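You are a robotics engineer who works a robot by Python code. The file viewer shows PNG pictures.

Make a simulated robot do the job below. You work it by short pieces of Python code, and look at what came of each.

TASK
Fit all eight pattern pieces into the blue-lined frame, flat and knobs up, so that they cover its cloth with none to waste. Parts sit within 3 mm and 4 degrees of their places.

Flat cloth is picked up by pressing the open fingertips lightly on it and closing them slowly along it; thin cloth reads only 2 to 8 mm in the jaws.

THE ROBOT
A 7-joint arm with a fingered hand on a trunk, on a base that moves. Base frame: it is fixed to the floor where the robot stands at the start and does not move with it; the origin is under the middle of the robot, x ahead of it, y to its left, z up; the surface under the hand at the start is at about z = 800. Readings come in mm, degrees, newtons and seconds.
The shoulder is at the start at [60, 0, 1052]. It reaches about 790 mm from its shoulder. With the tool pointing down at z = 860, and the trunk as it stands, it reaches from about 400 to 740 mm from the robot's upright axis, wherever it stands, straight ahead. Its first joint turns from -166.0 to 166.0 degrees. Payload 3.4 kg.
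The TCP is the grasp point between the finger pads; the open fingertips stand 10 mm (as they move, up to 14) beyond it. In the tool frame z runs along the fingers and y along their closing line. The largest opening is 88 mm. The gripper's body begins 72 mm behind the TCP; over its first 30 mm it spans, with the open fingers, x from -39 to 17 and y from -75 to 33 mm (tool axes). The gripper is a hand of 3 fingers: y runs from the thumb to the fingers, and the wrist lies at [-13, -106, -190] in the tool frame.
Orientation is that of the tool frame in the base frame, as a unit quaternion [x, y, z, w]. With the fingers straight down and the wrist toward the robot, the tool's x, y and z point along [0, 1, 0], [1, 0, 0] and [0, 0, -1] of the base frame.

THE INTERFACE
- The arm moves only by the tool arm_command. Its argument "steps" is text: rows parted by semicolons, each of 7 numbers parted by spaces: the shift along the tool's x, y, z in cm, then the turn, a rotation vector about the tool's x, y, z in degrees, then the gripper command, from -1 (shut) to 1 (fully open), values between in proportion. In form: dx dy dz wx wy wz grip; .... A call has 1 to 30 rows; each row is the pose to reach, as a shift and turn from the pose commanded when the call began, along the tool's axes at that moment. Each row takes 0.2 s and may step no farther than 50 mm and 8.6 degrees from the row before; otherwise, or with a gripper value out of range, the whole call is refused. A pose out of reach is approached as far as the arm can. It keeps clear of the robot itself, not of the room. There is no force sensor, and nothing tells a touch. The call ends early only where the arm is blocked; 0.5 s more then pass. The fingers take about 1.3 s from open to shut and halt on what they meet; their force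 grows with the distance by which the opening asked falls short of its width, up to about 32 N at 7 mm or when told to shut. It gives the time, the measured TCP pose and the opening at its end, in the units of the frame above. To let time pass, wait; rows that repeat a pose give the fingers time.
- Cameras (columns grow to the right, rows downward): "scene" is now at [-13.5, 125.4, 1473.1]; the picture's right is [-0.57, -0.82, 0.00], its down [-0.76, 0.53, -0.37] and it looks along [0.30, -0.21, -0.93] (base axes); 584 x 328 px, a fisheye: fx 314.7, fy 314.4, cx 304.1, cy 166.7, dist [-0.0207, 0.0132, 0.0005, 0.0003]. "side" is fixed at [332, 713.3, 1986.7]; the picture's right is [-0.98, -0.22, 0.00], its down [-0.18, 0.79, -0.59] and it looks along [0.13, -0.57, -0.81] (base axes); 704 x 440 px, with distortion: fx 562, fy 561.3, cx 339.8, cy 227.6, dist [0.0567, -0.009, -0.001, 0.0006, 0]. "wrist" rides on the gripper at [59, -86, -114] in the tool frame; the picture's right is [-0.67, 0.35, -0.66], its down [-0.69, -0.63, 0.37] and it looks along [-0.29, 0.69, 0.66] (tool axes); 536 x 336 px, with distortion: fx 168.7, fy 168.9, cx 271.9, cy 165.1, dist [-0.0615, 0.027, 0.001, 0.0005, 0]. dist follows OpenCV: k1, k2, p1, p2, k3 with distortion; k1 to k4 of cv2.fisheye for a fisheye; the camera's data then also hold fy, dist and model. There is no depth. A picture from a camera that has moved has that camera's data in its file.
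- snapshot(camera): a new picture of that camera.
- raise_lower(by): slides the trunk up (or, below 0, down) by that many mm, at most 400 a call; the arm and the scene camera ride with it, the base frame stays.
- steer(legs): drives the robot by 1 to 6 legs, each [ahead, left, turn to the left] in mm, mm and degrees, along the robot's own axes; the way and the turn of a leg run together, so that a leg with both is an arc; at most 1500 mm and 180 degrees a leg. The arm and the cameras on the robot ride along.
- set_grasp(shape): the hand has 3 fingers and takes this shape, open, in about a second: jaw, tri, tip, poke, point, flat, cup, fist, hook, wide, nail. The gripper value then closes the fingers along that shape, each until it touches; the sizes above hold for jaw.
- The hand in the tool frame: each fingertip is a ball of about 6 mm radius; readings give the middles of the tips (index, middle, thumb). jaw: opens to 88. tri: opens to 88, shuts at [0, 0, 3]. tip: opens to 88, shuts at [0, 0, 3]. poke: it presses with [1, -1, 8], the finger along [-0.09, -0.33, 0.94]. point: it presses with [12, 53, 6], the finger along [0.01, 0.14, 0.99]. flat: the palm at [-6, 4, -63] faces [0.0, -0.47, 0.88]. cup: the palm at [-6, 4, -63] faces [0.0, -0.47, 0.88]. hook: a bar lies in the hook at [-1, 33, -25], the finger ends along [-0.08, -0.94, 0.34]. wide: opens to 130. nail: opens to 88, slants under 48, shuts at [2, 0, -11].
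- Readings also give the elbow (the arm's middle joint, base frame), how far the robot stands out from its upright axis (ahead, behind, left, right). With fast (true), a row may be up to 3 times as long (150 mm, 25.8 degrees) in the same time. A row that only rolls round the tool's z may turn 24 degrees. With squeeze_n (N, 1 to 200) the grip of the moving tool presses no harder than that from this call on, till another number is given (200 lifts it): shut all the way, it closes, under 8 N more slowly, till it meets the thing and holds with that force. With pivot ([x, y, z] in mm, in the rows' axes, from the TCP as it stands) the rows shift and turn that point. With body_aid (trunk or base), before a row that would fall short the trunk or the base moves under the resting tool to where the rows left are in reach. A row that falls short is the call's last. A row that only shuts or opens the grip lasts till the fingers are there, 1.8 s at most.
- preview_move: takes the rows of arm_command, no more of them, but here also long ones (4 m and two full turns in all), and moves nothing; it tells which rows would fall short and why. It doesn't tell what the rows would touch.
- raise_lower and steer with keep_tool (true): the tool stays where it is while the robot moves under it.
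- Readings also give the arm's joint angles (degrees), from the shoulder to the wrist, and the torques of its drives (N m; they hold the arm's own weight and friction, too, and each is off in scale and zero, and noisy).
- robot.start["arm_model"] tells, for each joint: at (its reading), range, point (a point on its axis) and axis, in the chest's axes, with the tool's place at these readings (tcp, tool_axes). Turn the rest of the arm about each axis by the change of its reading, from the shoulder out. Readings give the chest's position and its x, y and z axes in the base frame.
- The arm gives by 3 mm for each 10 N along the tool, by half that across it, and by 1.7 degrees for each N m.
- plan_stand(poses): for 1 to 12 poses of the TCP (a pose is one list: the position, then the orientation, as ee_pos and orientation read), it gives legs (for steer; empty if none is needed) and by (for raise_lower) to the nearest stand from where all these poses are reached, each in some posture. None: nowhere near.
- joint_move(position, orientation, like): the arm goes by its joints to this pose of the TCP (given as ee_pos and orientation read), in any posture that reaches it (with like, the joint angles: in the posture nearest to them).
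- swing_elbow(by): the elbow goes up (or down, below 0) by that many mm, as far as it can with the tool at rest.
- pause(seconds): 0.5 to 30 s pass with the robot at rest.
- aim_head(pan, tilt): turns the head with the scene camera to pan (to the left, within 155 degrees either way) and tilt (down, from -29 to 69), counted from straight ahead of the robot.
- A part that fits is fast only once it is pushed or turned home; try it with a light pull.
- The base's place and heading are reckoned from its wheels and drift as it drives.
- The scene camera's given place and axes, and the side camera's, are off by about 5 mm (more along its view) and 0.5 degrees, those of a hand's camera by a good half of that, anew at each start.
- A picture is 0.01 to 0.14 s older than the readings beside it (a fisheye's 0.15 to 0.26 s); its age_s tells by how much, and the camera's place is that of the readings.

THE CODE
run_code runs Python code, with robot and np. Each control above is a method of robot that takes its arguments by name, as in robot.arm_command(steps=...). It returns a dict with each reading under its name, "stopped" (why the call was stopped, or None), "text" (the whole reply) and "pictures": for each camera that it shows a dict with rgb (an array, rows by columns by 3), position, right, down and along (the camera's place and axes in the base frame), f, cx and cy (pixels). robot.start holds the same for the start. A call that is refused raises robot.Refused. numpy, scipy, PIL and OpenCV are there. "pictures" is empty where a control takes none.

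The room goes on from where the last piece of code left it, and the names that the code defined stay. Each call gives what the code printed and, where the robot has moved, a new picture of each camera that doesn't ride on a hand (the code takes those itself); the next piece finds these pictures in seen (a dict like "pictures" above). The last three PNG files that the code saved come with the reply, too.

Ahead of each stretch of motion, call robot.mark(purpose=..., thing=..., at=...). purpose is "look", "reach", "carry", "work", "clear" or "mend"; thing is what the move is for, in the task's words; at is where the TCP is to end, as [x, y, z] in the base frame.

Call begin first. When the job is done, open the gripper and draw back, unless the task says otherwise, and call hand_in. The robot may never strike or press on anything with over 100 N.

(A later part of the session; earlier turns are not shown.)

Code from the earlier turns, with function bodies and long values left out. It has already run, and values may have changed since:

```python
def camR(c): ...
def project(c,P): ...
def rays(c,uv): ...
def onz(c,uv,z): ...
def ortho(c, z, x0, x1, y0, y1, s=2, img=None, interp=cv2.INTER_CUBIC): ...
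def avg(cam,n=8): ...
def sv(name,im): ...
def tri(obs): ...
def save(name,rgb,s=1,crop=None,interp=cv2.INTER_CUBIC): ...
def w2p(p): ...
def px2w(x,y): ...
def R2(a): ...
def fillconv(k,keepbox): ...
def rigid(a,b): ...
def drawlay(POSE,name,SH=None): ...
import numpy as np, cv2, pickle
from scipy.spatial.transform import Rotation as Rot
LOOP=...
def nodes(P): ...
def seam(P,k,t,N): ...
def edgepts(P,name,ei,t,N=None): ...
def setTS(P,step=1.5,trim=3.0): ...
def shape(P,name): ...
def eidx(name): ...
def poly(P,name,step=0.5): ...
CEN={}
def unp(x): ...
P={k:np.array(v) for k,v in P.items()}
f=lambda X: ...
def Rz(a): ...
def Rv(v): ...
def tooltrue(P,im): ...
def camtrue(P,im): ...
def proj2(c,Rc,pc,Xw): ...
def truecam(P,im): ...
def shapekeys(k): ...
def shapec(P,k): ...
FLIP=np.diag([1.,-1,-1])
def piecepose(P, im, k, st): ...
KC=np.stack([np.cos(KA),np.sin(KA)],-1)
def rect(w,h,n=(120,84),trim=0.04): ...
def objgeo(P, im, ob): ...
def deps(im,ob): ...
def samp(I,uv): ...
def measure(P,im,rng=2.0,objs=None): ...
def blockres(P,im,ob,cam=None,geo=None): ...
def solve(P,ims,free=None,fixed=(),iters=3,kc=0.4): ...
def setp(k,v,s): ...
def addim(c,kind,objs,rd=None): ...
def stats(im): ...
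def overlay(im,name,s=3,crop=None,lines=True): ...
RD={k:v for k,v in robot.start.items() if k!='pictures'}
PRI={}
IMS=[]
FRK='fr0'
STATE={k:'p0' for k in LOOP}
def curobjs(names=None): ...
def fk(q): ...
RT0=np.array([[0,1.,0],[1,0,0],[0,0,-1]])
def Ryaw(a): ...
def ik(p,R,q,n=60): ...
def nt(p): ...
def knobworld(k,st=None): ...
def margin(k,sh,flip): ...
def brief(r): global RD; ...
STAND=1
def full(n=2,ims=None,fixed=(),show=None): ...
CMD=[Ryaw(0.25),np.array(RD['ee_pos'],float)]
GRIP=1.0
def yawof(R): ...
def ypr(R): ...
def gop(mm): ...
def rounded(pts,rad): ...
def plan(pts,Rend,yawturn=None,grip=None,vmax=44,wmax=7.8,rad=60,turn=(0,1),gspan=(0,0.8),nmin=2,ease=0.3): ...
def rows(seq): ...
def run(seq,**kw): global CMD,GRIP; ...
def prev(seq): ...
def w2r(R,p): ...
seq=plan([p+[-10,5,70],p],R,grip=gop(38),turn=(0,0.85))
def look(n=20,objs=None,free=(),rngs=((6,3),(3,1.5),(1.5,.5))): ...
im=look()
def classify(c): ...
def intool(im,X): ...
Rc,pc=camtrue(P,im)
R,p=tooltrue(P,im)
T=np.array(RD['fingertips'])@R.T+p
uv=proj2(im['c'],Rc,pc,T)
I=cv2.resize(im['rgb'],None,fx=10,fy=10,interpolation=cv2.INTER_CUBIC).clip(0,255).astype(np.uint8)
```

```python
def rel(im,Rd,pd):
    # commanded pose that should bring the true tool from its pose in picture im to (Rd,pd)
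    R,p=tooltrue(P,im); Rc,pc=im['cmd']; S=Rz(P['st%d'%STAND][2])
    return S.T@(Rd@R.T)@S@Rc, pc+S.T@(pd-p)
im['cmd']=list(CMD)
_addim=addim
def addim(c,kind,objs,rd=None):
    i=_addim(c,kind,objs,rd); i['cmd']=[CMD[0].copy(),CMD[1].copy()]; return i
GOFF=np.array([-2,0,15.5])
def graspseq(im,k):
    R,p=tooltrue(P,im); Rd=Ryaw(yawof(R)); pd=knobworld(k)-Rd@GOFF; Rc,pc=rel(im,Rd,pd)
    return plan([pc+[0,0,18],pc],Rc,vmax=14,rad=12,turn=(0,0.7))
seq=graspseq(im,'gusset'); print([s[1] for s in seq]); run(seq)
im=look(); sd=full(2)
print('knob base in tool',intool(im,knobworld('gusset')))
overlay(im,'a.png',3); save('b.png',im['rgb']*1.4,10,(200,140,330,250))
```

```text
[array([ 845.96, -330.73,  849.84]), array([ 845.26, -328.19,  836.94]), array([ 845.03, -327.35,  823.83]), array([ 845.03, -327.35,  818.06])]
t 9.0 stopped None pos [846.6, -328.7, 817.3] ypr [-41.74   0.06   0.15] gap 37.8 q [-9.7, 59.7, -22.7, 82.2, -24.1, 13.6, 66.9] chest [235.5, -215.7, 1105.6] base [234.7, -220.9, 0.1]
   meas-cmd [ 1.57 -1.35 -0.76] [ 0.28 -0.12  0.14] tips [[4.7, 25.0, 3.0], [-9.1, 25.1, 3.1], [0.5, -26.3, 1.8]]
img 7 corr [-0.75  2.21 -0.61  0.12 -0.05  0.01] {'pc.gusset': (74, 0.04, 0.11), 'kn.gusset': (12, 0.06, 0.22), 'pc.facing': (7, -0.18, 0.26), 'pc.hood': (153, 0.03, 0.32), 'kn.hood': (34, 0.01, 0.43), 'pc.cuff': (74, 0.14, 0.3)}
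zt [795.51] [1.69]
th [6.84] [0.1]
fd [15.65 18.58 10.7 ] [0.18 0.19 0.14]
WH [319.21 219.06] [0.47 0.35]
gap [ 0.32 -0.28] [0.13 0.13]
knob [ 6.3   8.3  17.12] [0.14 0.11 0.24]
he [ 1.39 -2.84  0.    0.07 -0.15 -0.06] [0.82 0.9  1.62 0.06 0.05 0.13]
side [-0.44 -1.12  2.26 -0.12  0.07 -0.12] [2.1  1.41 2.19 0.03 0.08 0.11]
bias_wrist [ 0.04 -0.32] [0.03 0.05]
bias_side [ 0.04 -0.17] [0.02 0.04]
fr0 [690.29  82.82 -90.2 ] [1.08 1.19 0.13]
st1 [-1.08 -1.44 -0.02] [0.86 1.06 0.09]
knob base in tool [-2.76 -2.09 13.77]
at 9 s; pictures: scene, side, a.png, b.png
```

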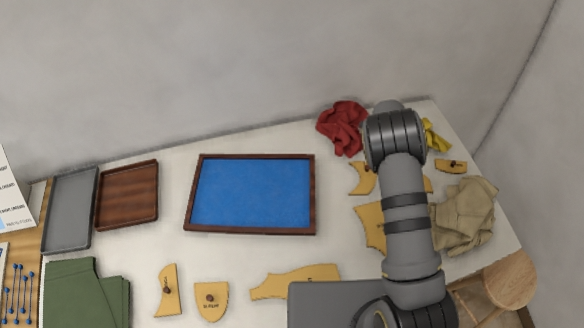

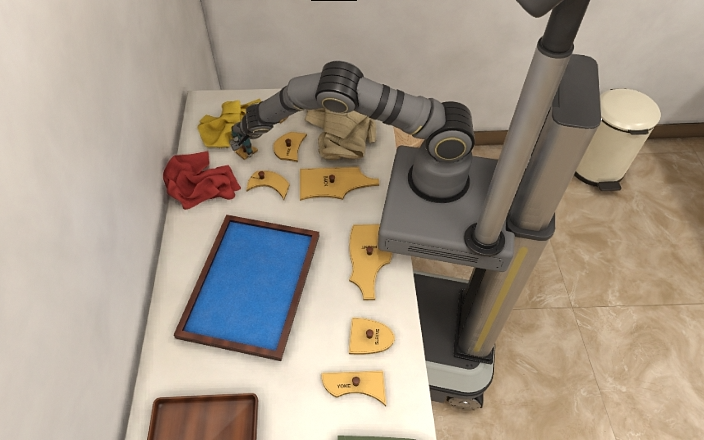

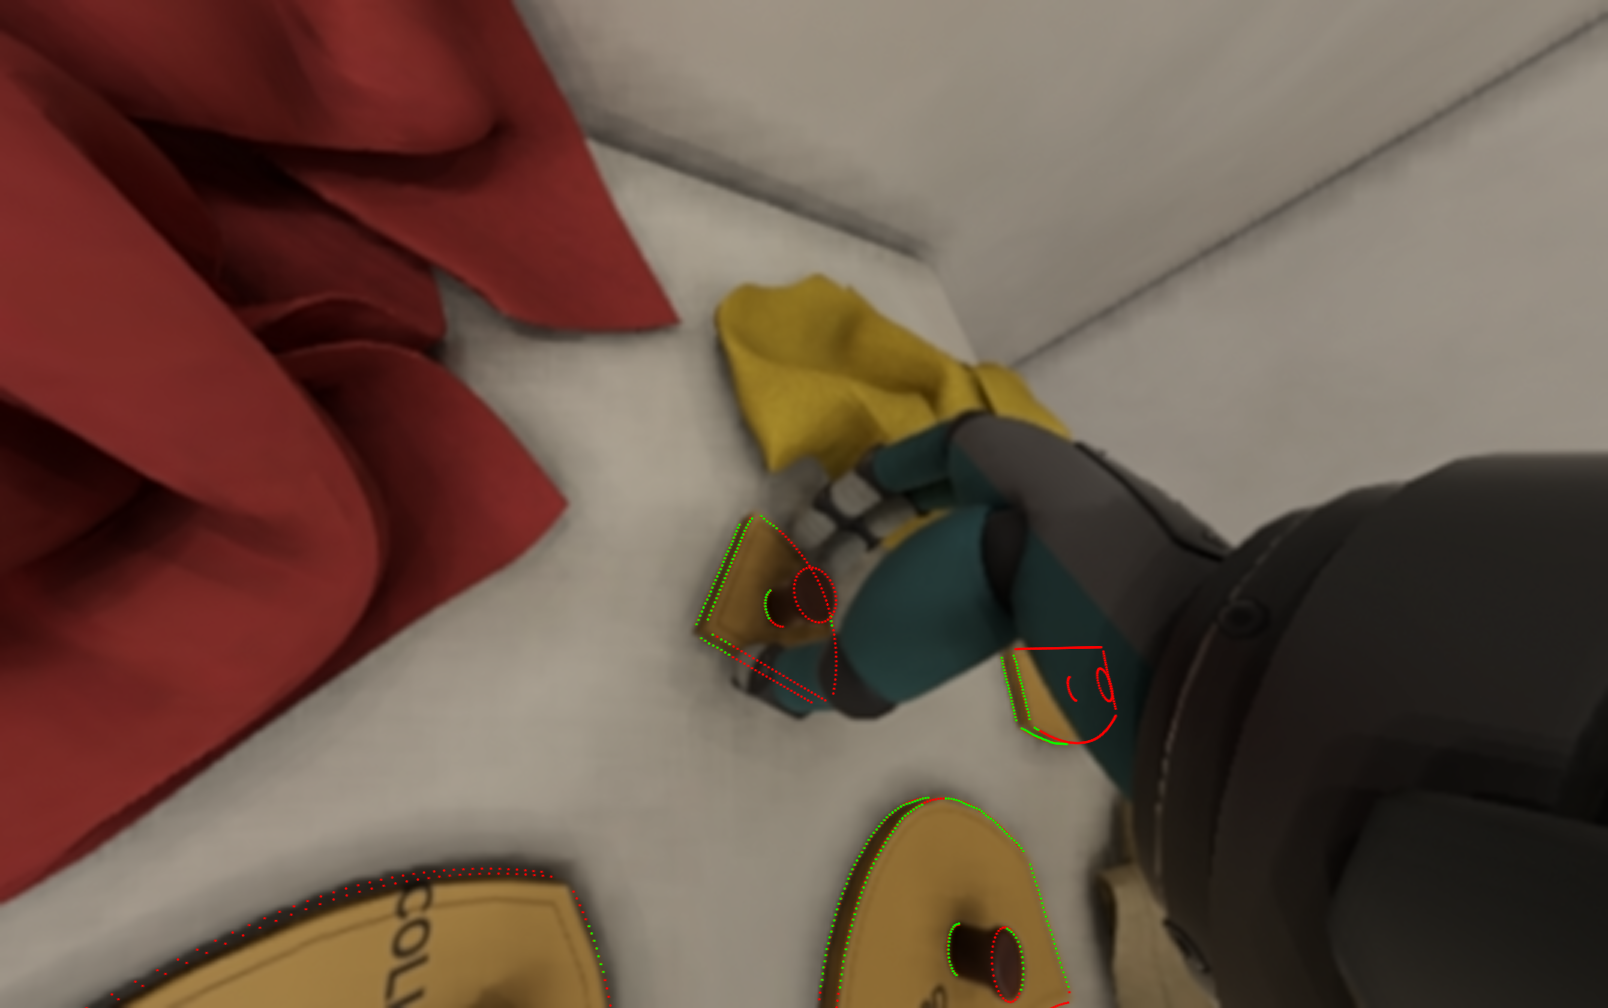

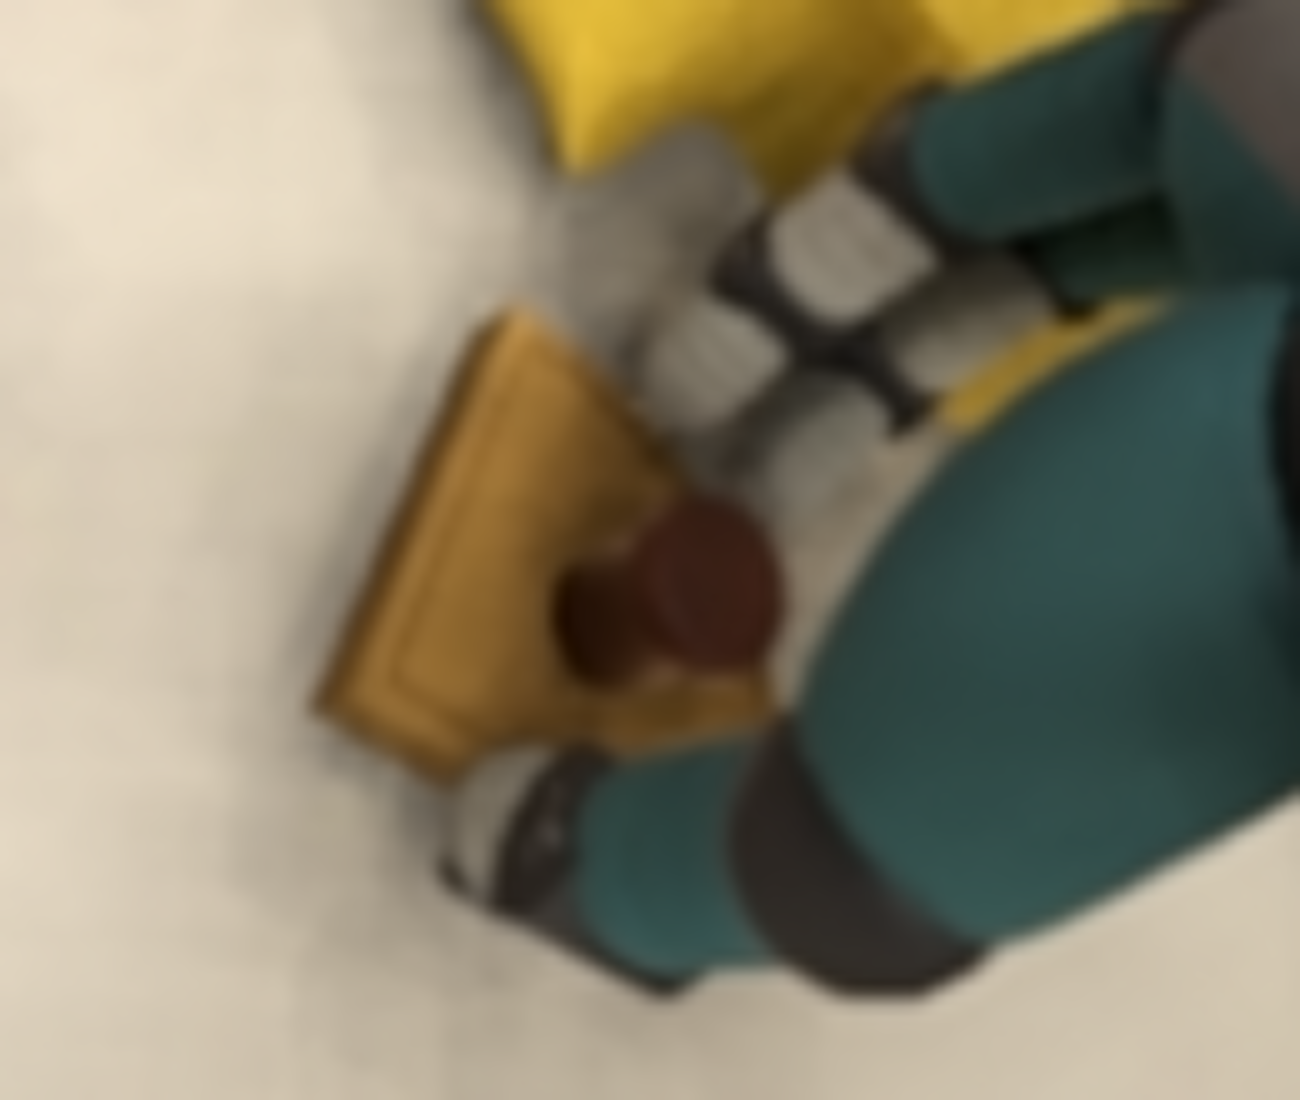

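```python
IMSIG=np.array([.8,.8,.8,.12,.12,.12])
for i in IMS:
    if i['kind']=='wrist': PRI['im%d'%i['id']]=(np.zeros(6),IMSIG)
def addim(c,kind,objs,rd=None):
    i=_addim(c,kind,objs,rd); i['cmd']=[CMD[0].copy(),CMD[1].copy()]; PRI['im%d'%i['id']]=(np.zeros(6),IMSIG); return i
def grip(g,**kw): return run([(CMD[0],CMD[1],g)],**kw)
grip(-1,squeeze_n=15)
NH={k:0 for k in LOOP}
def inhand(k,im0,sig=(3,3,6,1.5,3,3)):
    # new held state, started from the piece's pose seen in picture im0
    Rp,pp=piecepose(P,im0,k,STATE[k]); R,p=tooltrue(P,im0); A=(R@FLIP).T; M=A@Rp; t=A@(pp-p)
    e=Rot.from_matrix(M).as_euler('XYZ',degrees=True); st='h%d'%NH[k]; NH[k]+=1
    setp(st+'_'+k,[t[0],t[1],e[2],-t[2],e[0],e[1]],sig); STATE[k]=st; return st+'_'+k
hk=inhand('gusset',im); print(P[hk])
im=look(free=[hk]); print(P[hk])
overlay(im,'a.png',10,(200,140,330,250)); save('b.png',im['rgb']*1.4,10,(200,140,330,250))
```

```text
t 10.2 stopped None pos [846.5, -328.7, 817.6] ypr [-41.74   0.06   0.15] gap 24.6 q [-9.7, 59.7, -22.8, 82.3, -24.1, 13.5, 66.9] chest [235.4, -215.7, 1105.6] base [234.7, -220.9, 0.1]
   meas-cmd [ 1.47 -1.35 -0.46] [ 0.28 -0.12  0.14] tips [[6.0, 19.8, 3.5], [-9.1, 19.1, 3.2], [-1.3, -18.9, 3.4]]
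[  0.34   0.48 -80.95  13.78  -0.02   0.13]
img 8 corr [-0.38  1.06 -0.37  0.09 -0.02 -0.02] {'pc.gusset': (77, -0.02, 0.13), 'kn.gusset': (8, 0.01, 0.1), 'pc.facing': (6, -0.1, 0.15), 'pc.hood': (154, 0.02, 0.17), 'kn.hood': (34, 0.05, 0.18), 'pc.cuff': (81, 0.02, 0.13)}
[  0.64   1.76 -79.29  13.81   0.23   0.86]
at 10 s; pictures: scene, side, a.png, b.png
```

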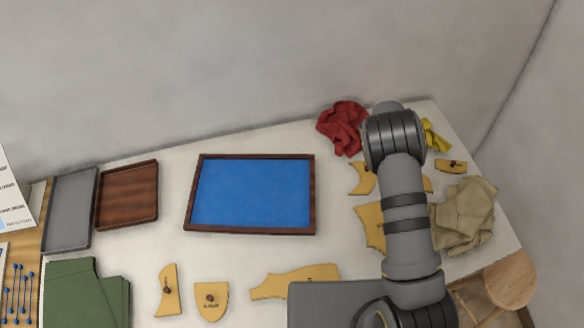

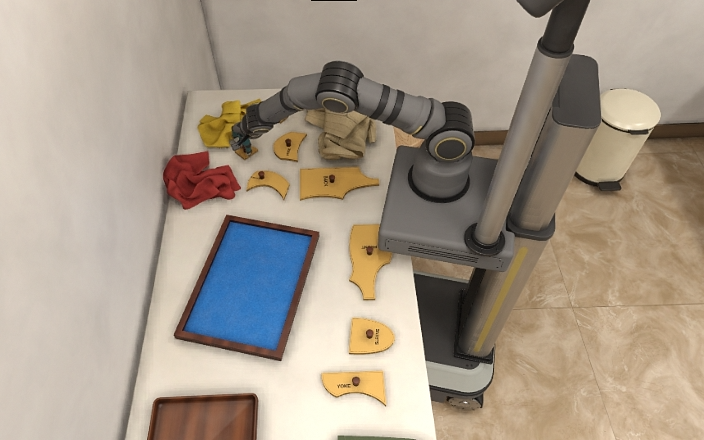

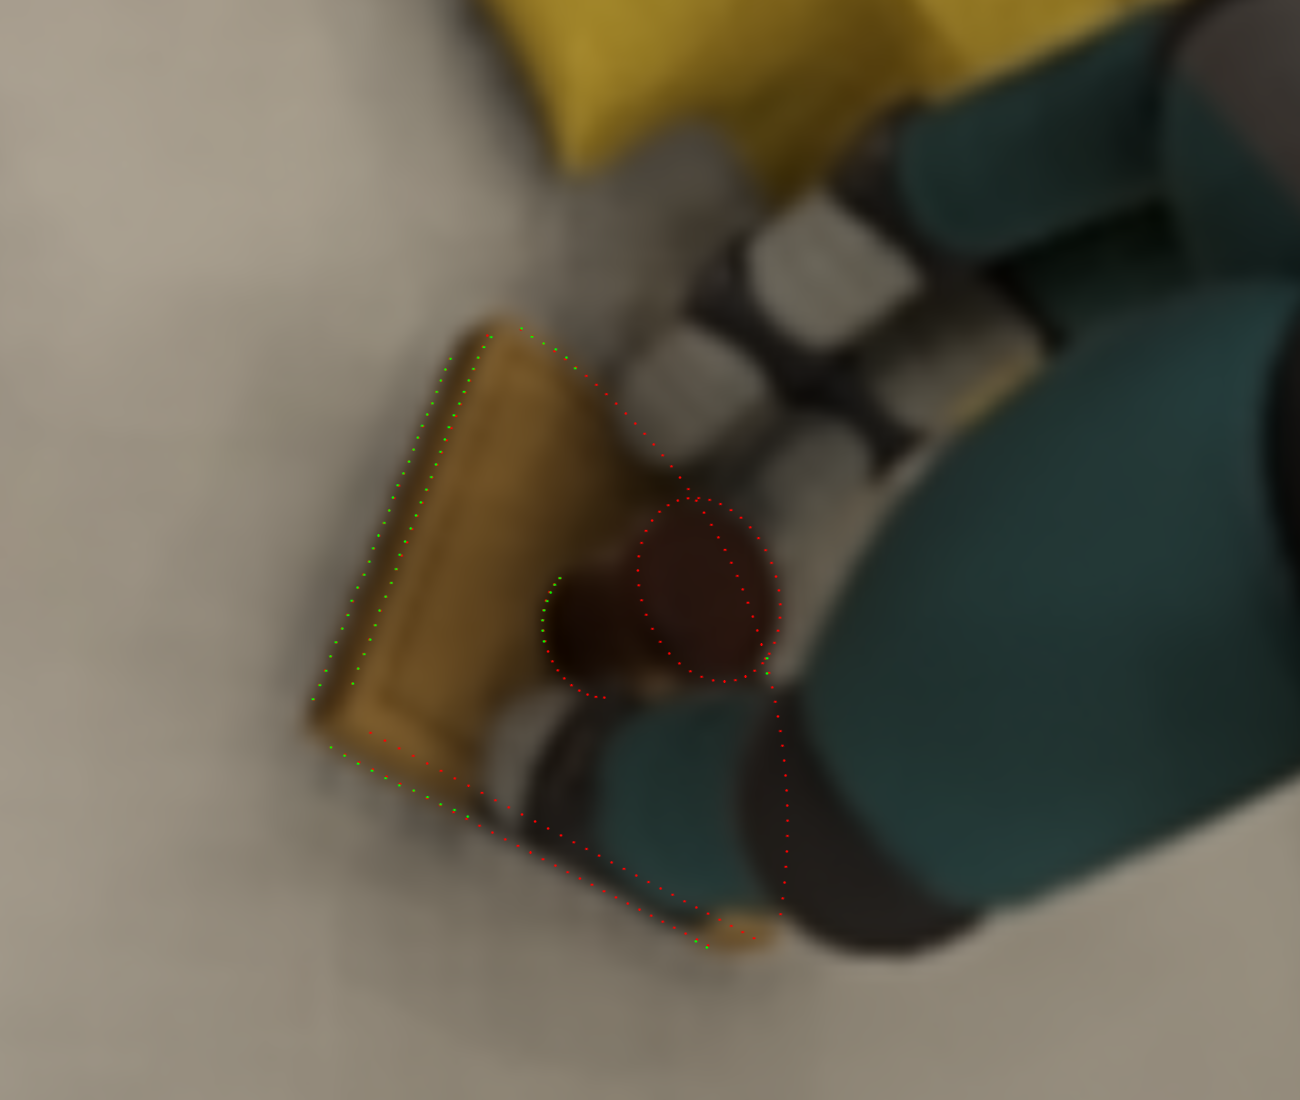

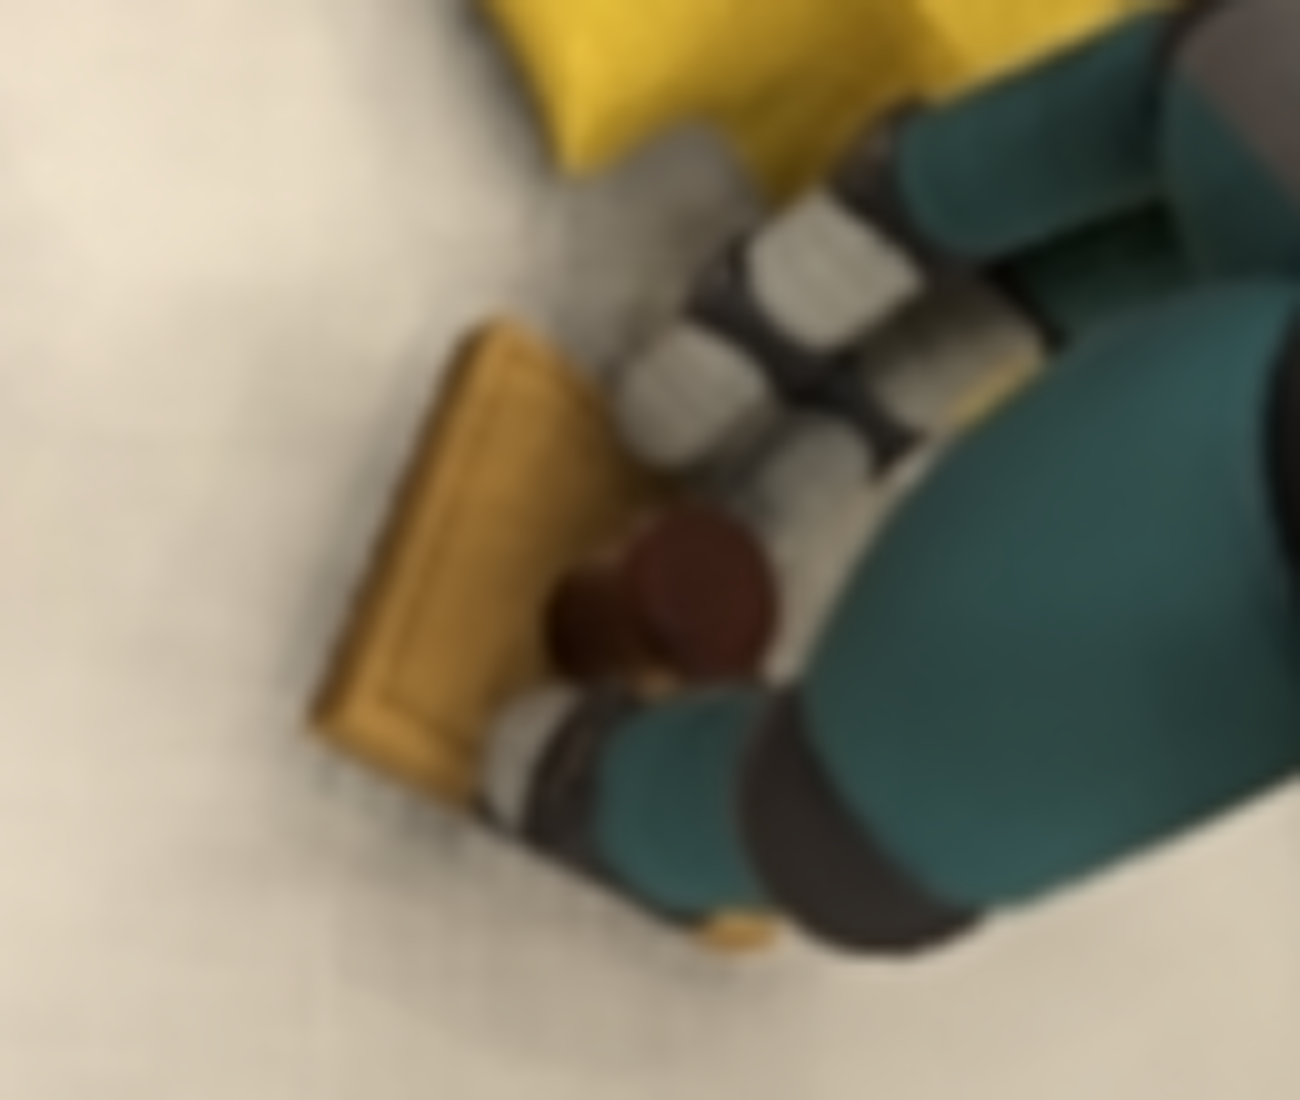

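```python
# the tips reach about 3 mm lower than my camera calibration said: fix that in the model
PRI['he'][0][2]=-3; PRI['he'][1][2]=0.3; P['he'][2]=-3; P['zt']=P['zt']+3
Rp,pp=piecepose(P,im,'gusset','h0'); setp('p1_gusset',[pp[0],pp[1],np.degrees(np.arctan2(Rp[1,0],Rp[0,0]))],10); STATE['gusset']='p1'
im['objs']=curobjs(); im['M']={}
sd=solve(P,IMS[:-1],iters=2); sd=full(2)
for i in IMS:
    if i['kind']=='wrist': print(i['id'],P['im%d'%i['id']],(tooltrue(P,i)[1]-i['cmd'][1]) if 'cmd' in i else '')
kb=intool(im,knobworld('gusset')); print(kb)
GOFF=np.array([-2,0,14.3])
robot.mark(purpose='mend',thing='small corner pattern piece',at=[845,-326,822])
d=CMD[0]@(kb-GOFF); p1=CMD[1]+d
run([(CMD[0],CMD[1]+d*[0,0,0.3],gop(31)),(CMD[0],CMD[1]+d*[.5,.5,1],gop(31)),(CMD[0],p1,gop(31)),(CMD[0],p1,-1)],squeeze_n=15)
hk=inhand('gusset',im); P[hk][3]=14.3; PRI[hk][0][3]=14.3
im=look(free=[hk]); print(P[hk])
overlay(im,'a.png',10,(200,140,330,250)); save('b.png',im['rgb']*1.4,10,(200,140,330,250))
```

```text
zt [798.39] [0.76]
th [6.96] [0.08]
fd [15.64 18.56 10.69] [0.18 0.19 0.14]
WH [319.26 219.05] [0.64 0.46]
gap [ 0.35 -0.3 ] [0.13 0.13]
knob [ 6.34  8.27 17.14] [0.13 0.11 0.21]
he [ 0.57 -2.86 -2.97  0.06 -0.13 -0.07] [1.02 1.06 0.3  0.07 0.07 0.14]
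side [-0.6  -3.37  0.46 -0.11  0.07 -0.13] [2.18 1.23 2.49 0.03 0.09 0.12]
bias_wrist [ 0.03 -0.32] [0.03 0.05]
bias_side [ 0.03 -0.16] [0.02 0.04]
fr0 [690.52  81.92 -90.19] [1.39 1.49 0.14]
st1 [-0.49 -1.39 -0.02] [1.2  1.31 0.11]
2 [ 0.55 -0.22  0.59  0.01  0.08 -0.  ] 
5 [-1.12 -0.06 -0.86 -0.13 -0.07 -0.1 ] 
6 [ 0.73 -1.37  0.54 -0.11 -0.04  0.13] [-0.35 -1.89 -0.47]
7 [-0.21  0.81 -0.21  0.07 -0.03  0.01] [ 0.5  -2.88 -1.82]
8 [-0.19  0.75 -0.28  0.08 -0.01 -0.01] [ 0.43 -2.96 -1.55]
[-3.41 -3.13 11.15]
t 13.5 stopped None pos [843.3, -326.4, 819.7] ypr [-41.74   0.06   0.15] gap 5.8 q [-10.3, 58.8, -23.1, 83.5, -24.1, 13.3, 67.1] chest [235.5, -215.7, 1105.6] base [234.7, -220.9, 0.1]
   meas-cmd [ 1.54 -0.09 -1.51] [ 0.28 -0.12  0.14] tips [[5.1, 6.2, 4.1], [-9.0, 8.7, 3.8], [0.2, -11.1, 2.1]]
img 9 corr [ 0.83  0.2   0.36 -0.03 -0.03  0.08] {'pc.gusset': (99, -0.04, 0.12), 'pc.facing': (10, -0.02, 0.1), 'pc.hood': (164, 0.03, 0.12), 'kn.hood': (40, 0.1, 0.2), 'pc.cuff': (86, 0.07, 0.13)}
[ -0.67   0.35 -82.67  13.62   1.87   0.15]
at 13 s; pictures: scene, side, a.png, b.png
```

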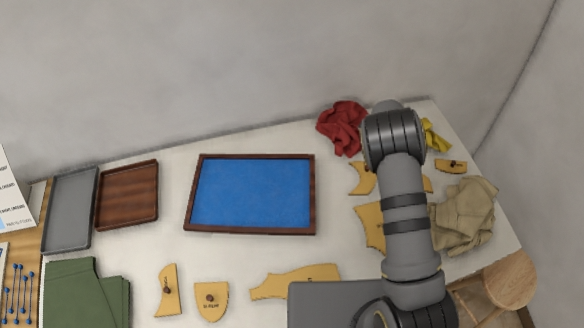

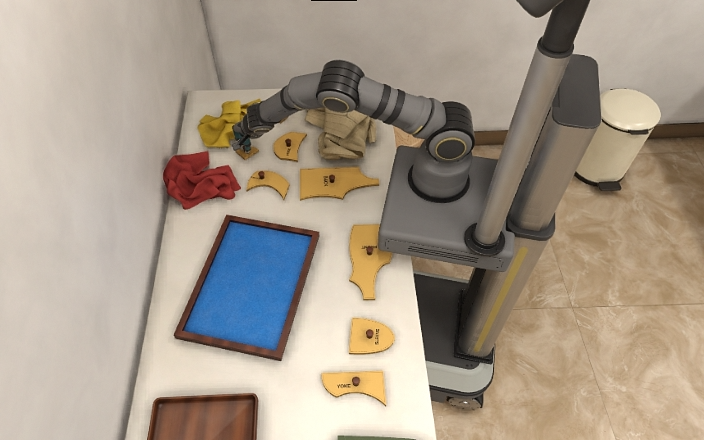

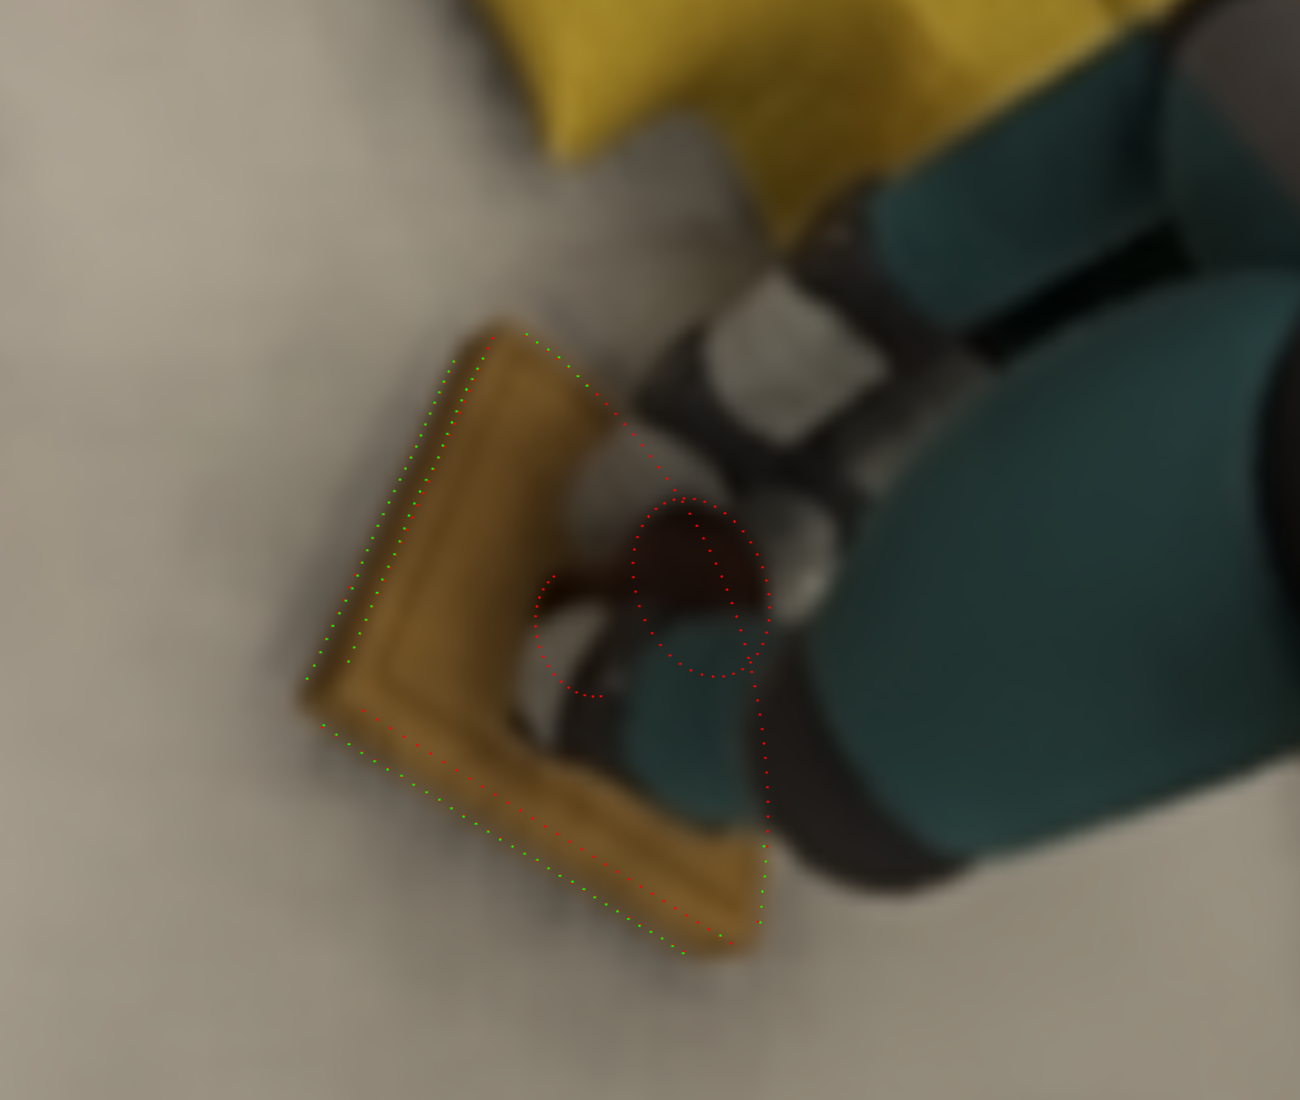

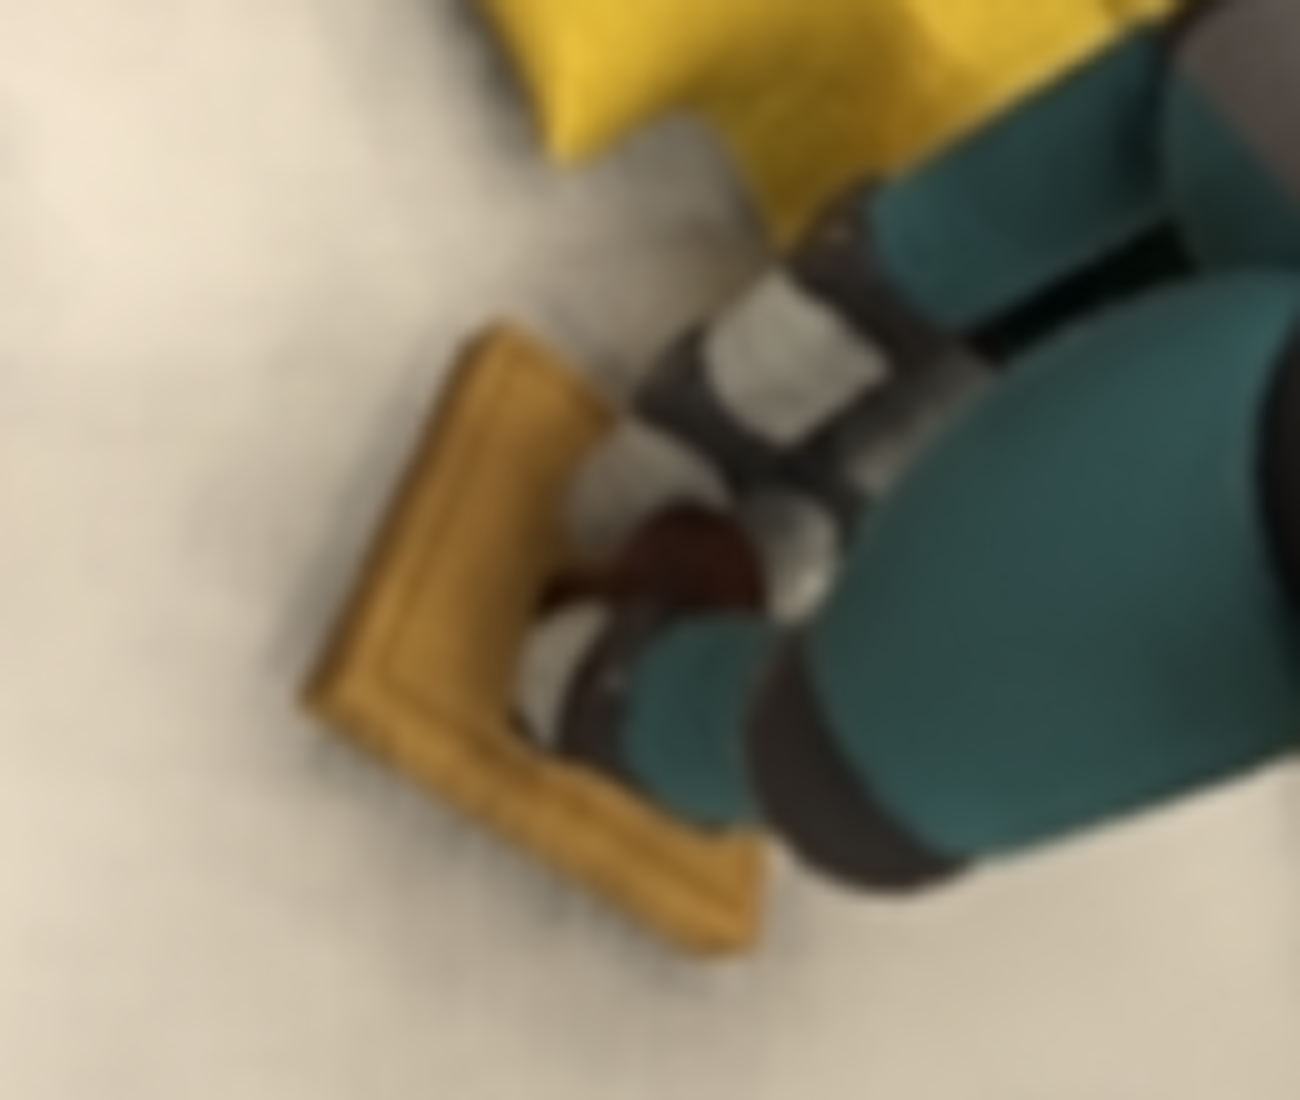

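```python
IMS[8]['objs']=[o if o[1]!='gusset' else (o[0],'gusset','p1') for o in IMS[8]['objs']]
P['fr0']=P['fr0']+[0,0,180]; PRI['fr0'][0][2]+=180
for i in IMS: i['M']={}; measure(P,i,1.5)
def target(k,off=(0,0,0),dz=0):
    F=P[FRK]; S=Rz(F[2]); return Rz(F[2]+off[2]),S@np.r_[CEN[k]+np.array(off[:2]),0]+np.array([F[0],F[1],P['zt'][0]+P['fd'][2]+P['th'][0]+dz])
def toolfor(k,off=(0,0,0),dz=0,level=1.0):
    q=P[STATE[k]+'_'+k]; Rp,pp=target(k,off,dz); Rh=FLIP@Rv([q[4]*level,q[5]*level,0])@Rz(q[2]); R=Rp@Rh.T
    return R,pp-R@FLIP@np.array([q[0],q[1],-q[3]])
def inframe(im,k):
    Rp,pp=piecepose(P,im,k,STATE[k]); R0,p0=target(k); e=Rot.from_matrix(R0.T@Rp).as_euler('XYZ',degrees=True); d=R0.T@(pp-p0)
    return np.array([d[0],d[1],e[2],d[2],e[0],e[1]])
def carryseq(im,k,off,dz,zc=885,level=1.0,yawturn=None,via=(),turn=(0.12,0.9)):
    R,p=rel(im,*toolfor(k,off,dz,level)); a=CMD[1].copy(); a[2]=zc; b=p.copy(); b[2]=zc
    return plan([a]+list(via)+[b,p],R,rad=45,turn=turn,yawturn=yawturn)
seq=carryseq(im,'gusset',(3,-3,0),15,zc=880,level=0); prev(seq)
for a,b,g in seq: print(b,round(yawof(a),1),round(g,2))
```

```text
23 every row is in reach
fingertips at the last pose, as now bent (base frame): [[598.0, -44.0, 841.0], [612.0, -45.0, 843.0], [601.0, -62.0, 843.0]]
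[ 841.76 -326.31  824.62] -41.9 -1.0
[ 841.76 -326.31  833.65] -41.9 -1.0
[ 841.08 -325.53  848.22] -41.7 -1.0
[ 835.83 -319.51  866.53] -37.8 -1.0
[ 823.44 -305.31  877.99] -30.5 -1.0
[ 808.8  -288.53  880.  ] -22.9 -1.0
[ 794.05 -271.62  880.  ] -15.3 -1.0
[ 779.3  -254.72  880.  ] -7.8 -1.0
[ 764.55 -237.81  880.  ] -0.2 -1.0
[ 749.81 -220.91  880.  ] 7.3 -1.0
[ 735.06 -204.    880.  ] 14.9 -1.0
[ 720.31 -187.1   880.  ] 22.4 -1.0
[ 705.56 -170.19  880.  ] 30.0 -1.0
[ 690.82 -153.29  880.  ] 37.5 -1.0
[ 676.07 -136.38  880.  ] 45.1 -1.0
[ 661.32 -119.48  880.  ] 52.6 -1.0
[ 646.57 -102.57  880.  ] 60.2 -1.0
[631.83 -85.67 880.  ] 67.7 -1.0
[617.14 -68.84 878.37] 75.3 -1.0
[605.23 -55.18 870.68] 81.1 -1.0
[600.87 -50.19 858.37] 82.3 -1.0
[600.72 -50.01 849.68] 82.3 -1.0
[600.72 -50.01 846.59] 82.3 -1.0
at 13 s; pictures: scene, side
```

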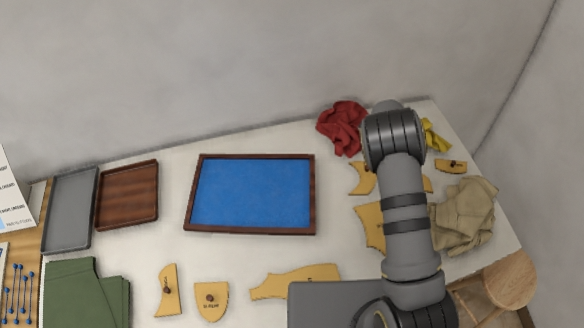

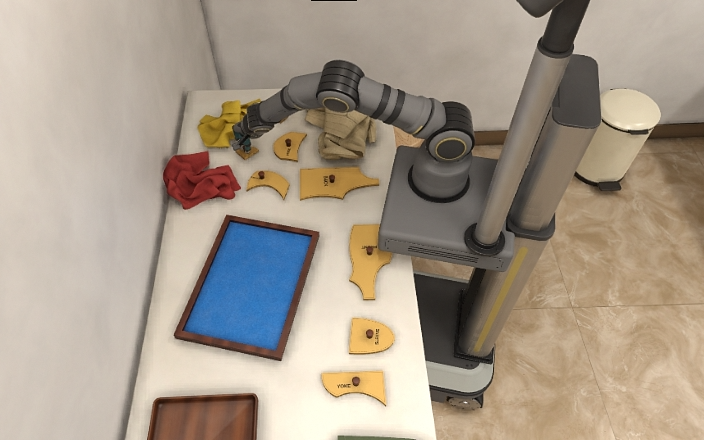

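```python
def mark(purpose,thing,p): robot.mark(purpose=purpose,thing=thing,at=[round(float(v),1) for v in p])
mark('carry','small corner pattern piece',seq[-1][1]-[0,0,15])
run(seq)
hk0=hk; hk=inhand('gusset',im,(3,3,6,1.5,3,3))
im=look(free=[hk]); print(P[hk0],P[hk]); sd=full(2); print(P[hk0],P[hk],sd[hk]); print('in frame',inframe(im,'gusset'),P['im%d'%im['id']])
overlay(im,'a.png',3); save('b.png',im['rgb']*1.4,8,(180,130,340,270))
```

```text
t 19.3 stopped None pos [602.7, -50.1, 847.1] ypr [82.32 -0.02 -0.23] gap 4.8 q [14.9, 34.0, 26.1, 127.5, -116.5, -24.2, 44.4] chest [235.2, -215.7, 1105.7] base [234.7, -220.9, 0.1]
   meas-cmd [ 1.98 -0.09  0.51] [-0.04 -0.01  0.01] tips [[4.8, 2.1, 2.0], [-9.8, 8.7, 3.2], [0.8, -8.5, 2.3]]
img 10 corr [-4.09 -1.5  -0.7  -0.1   0.25 -0.11] {'fo.None': (139, 0.09, 0.23), 'fi.None': (298, 0.28, 0.43), 'pc.front': (280, -0.06, 0.34), 'kn.front': (29, -0.33, 0.48), 'pc.sleeve': (151, 0.22, 0.32), 'kn.sleeve': (14, 0.57, 0.85), 'pc.gusset': (43, -0.02, 0.24), 'pc.yoke': (172, 0.02, 0.49), 'kn.yoke': (8, 0.33, 0.48)}
[ -0.67   0.35 -82.67  13.62   1.87   0.15] [ -2.73  -0.23 -89.39  13.4    3.11  -5.49]
zt [798.46] [0.62]
th [6.89] [0.07]
fd [15.2  18.12 10.95] [0.14 0.14 0.12]
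WH [319.75 219.5 ] [0.57 0.41]
gap [ 0.36 -0.11] [0.11 0.11]
knob [ 6.45  8.22 17.21] [0.1  0.1  0.18]
he [ 2.4  -2.84 -2.95  0.04 -0.09 -0.05] [0.57 0.58 0.29 0.06 0.06 0.14]
side [-0.44 -1.85  0.19 -0.09  0.04 -0.12] [2.07 1.08 2.27 0.03 0.08 0.11]
bias_wrist [ 0.02 -0.21] [0.03 0.04]
bias_side [ 0.03 -0.04] [0.02 0.03]
fr0 [691.04  82.96  89.82] [1.15 1.3  0.14]
st1 [-1.   -2.07  0.02] [1.1  1.26 0.1 ]
[  1.19   0.25 -82.7   13.71   1.91   0.14] [ -1.03  -0.83 -89.25  14.08   2.74  -4.93] [0.72 1.09 0.67 1.15 0.94 1.03]
in frame [ 2.76 -1.82 -6.73 15.33  5.16  2.21] [-0.8  -0.31 -0.85 -0.09  0.26 -0.12]
at 19 s; pictures: scene, side, a.png, b.png
```

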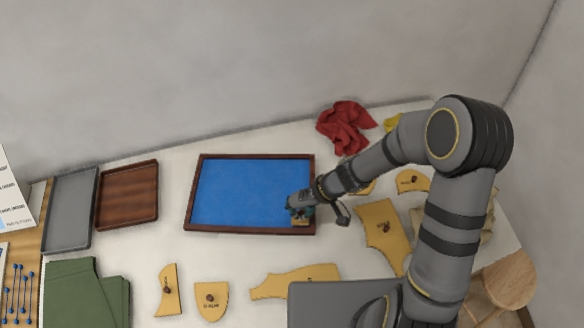

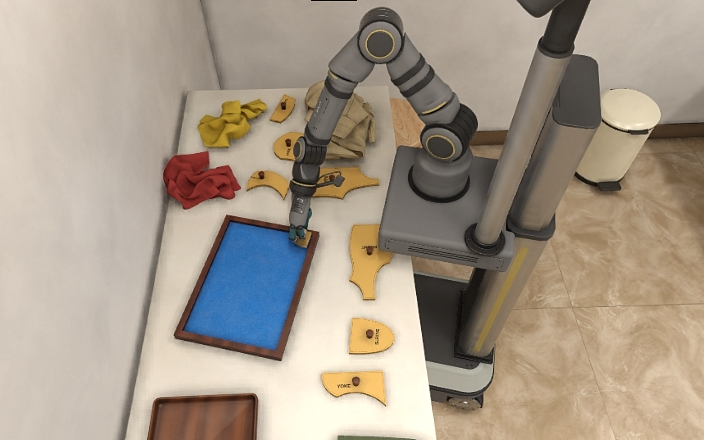

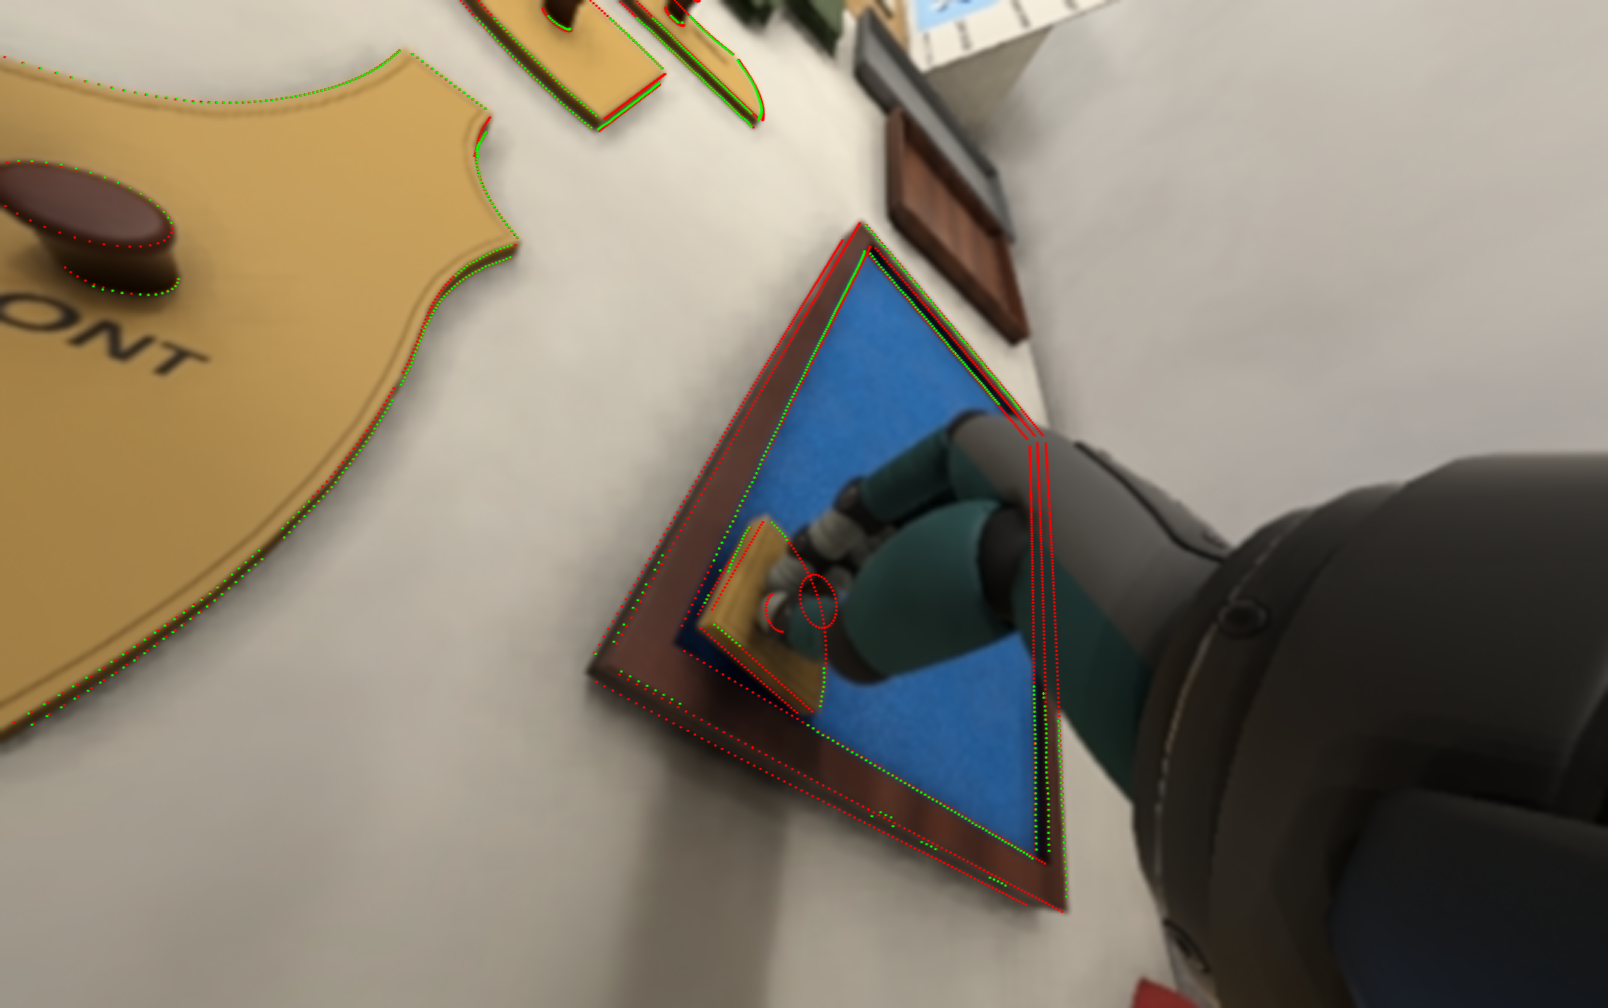

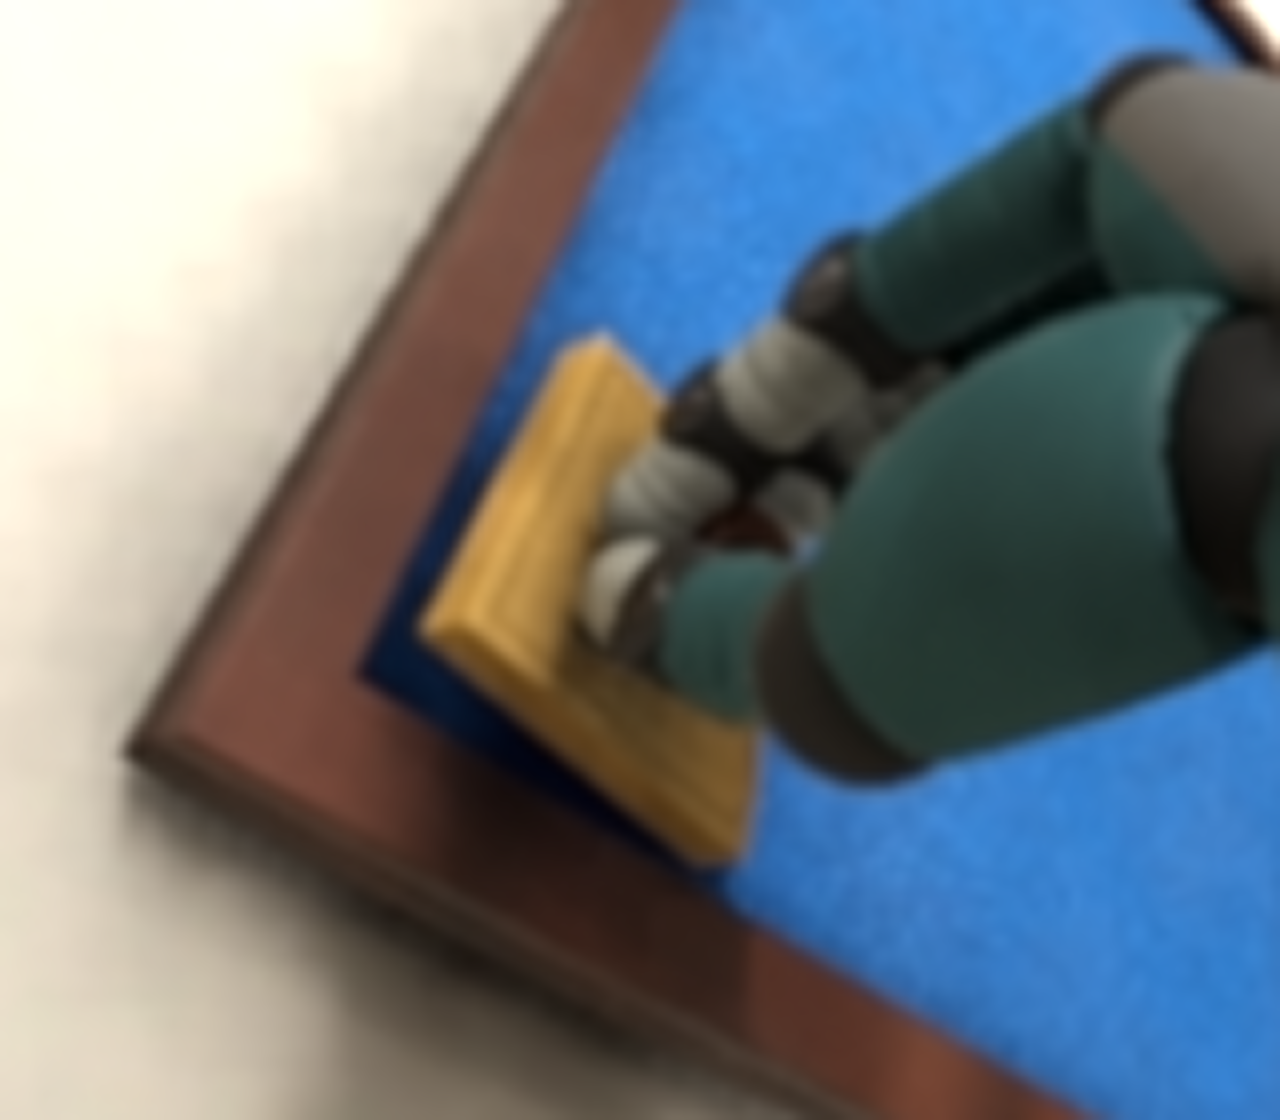

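```python
def classify(c):
    R,G,B=[np.maximum(c[...,i],1) for i in range(3)]
    return dict(y=(B/R<0.56)&(G/R>0.64)&(G/R<0.92)&(R>55), w=(B/R<0.64)&(G/R>0.58)&(G/R<0.95)&(R>22),
      t=(B/R>0.68)&(B/R<1.03)&(G/R>0.84)&(G/R<1.01)&(R>60), b=(B/R>1.5)&(B>16)&(G/B<0.82), br=(G/R<0.78)&(R<170)&(B/G>0.55)|((R<70)&(G<R*1.1)&(B/G>0.5)))
# corner picks in the 8x crop
def c8(x,y): return np.array([180+(x+.5)/8-.5,130+(y+.5)/8-.5])
pl=poly(P,'gusset'); N=nodes(P); cn={n:pl[np.linalg.norm(pl-np.array(N[n]),axis=1).argmin()]-CEN['gusset'] for n in (6,5,23)}; print(cn)
Rc,pc=camtrue(P,im); R,p=piecepose(P,im,'gusset',STATE['gusset'])
for n,c in cn.items(): print(n,[(proj2(im['c'],Rc,pc,(R@np.r_[c,z]+p)[None])[0]-[180,130]+.5)*8 for z in (0,-7)])
iS2=addim(avg('side',10),'side',curobjs()); iC2=addim(avg('scene',10),'scene',curobjs())
save('a.png',im['rgb']*1.6,14,(220,160,290,250))
save('b.png',iS2['rgb'],20,(275,215,330,265)); save('c.png',iC2['rgb']*1.3,20,(275,195,330,245))
```

```text
{6: array([-21.69, -32.43]), 5: array([22.42, 18.81]), 23: array([-21.57,  18.95])}
6 [array([739.85, 869.42]), array([698.97, 873.37])]
5 [array([602.76, 339.74]), array([567.91, 355.95])]
23 [array([447.35, 605.45]), array([409.93, 617.23])]
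at 19 s; pictures: a.png, b.png, c.png
```

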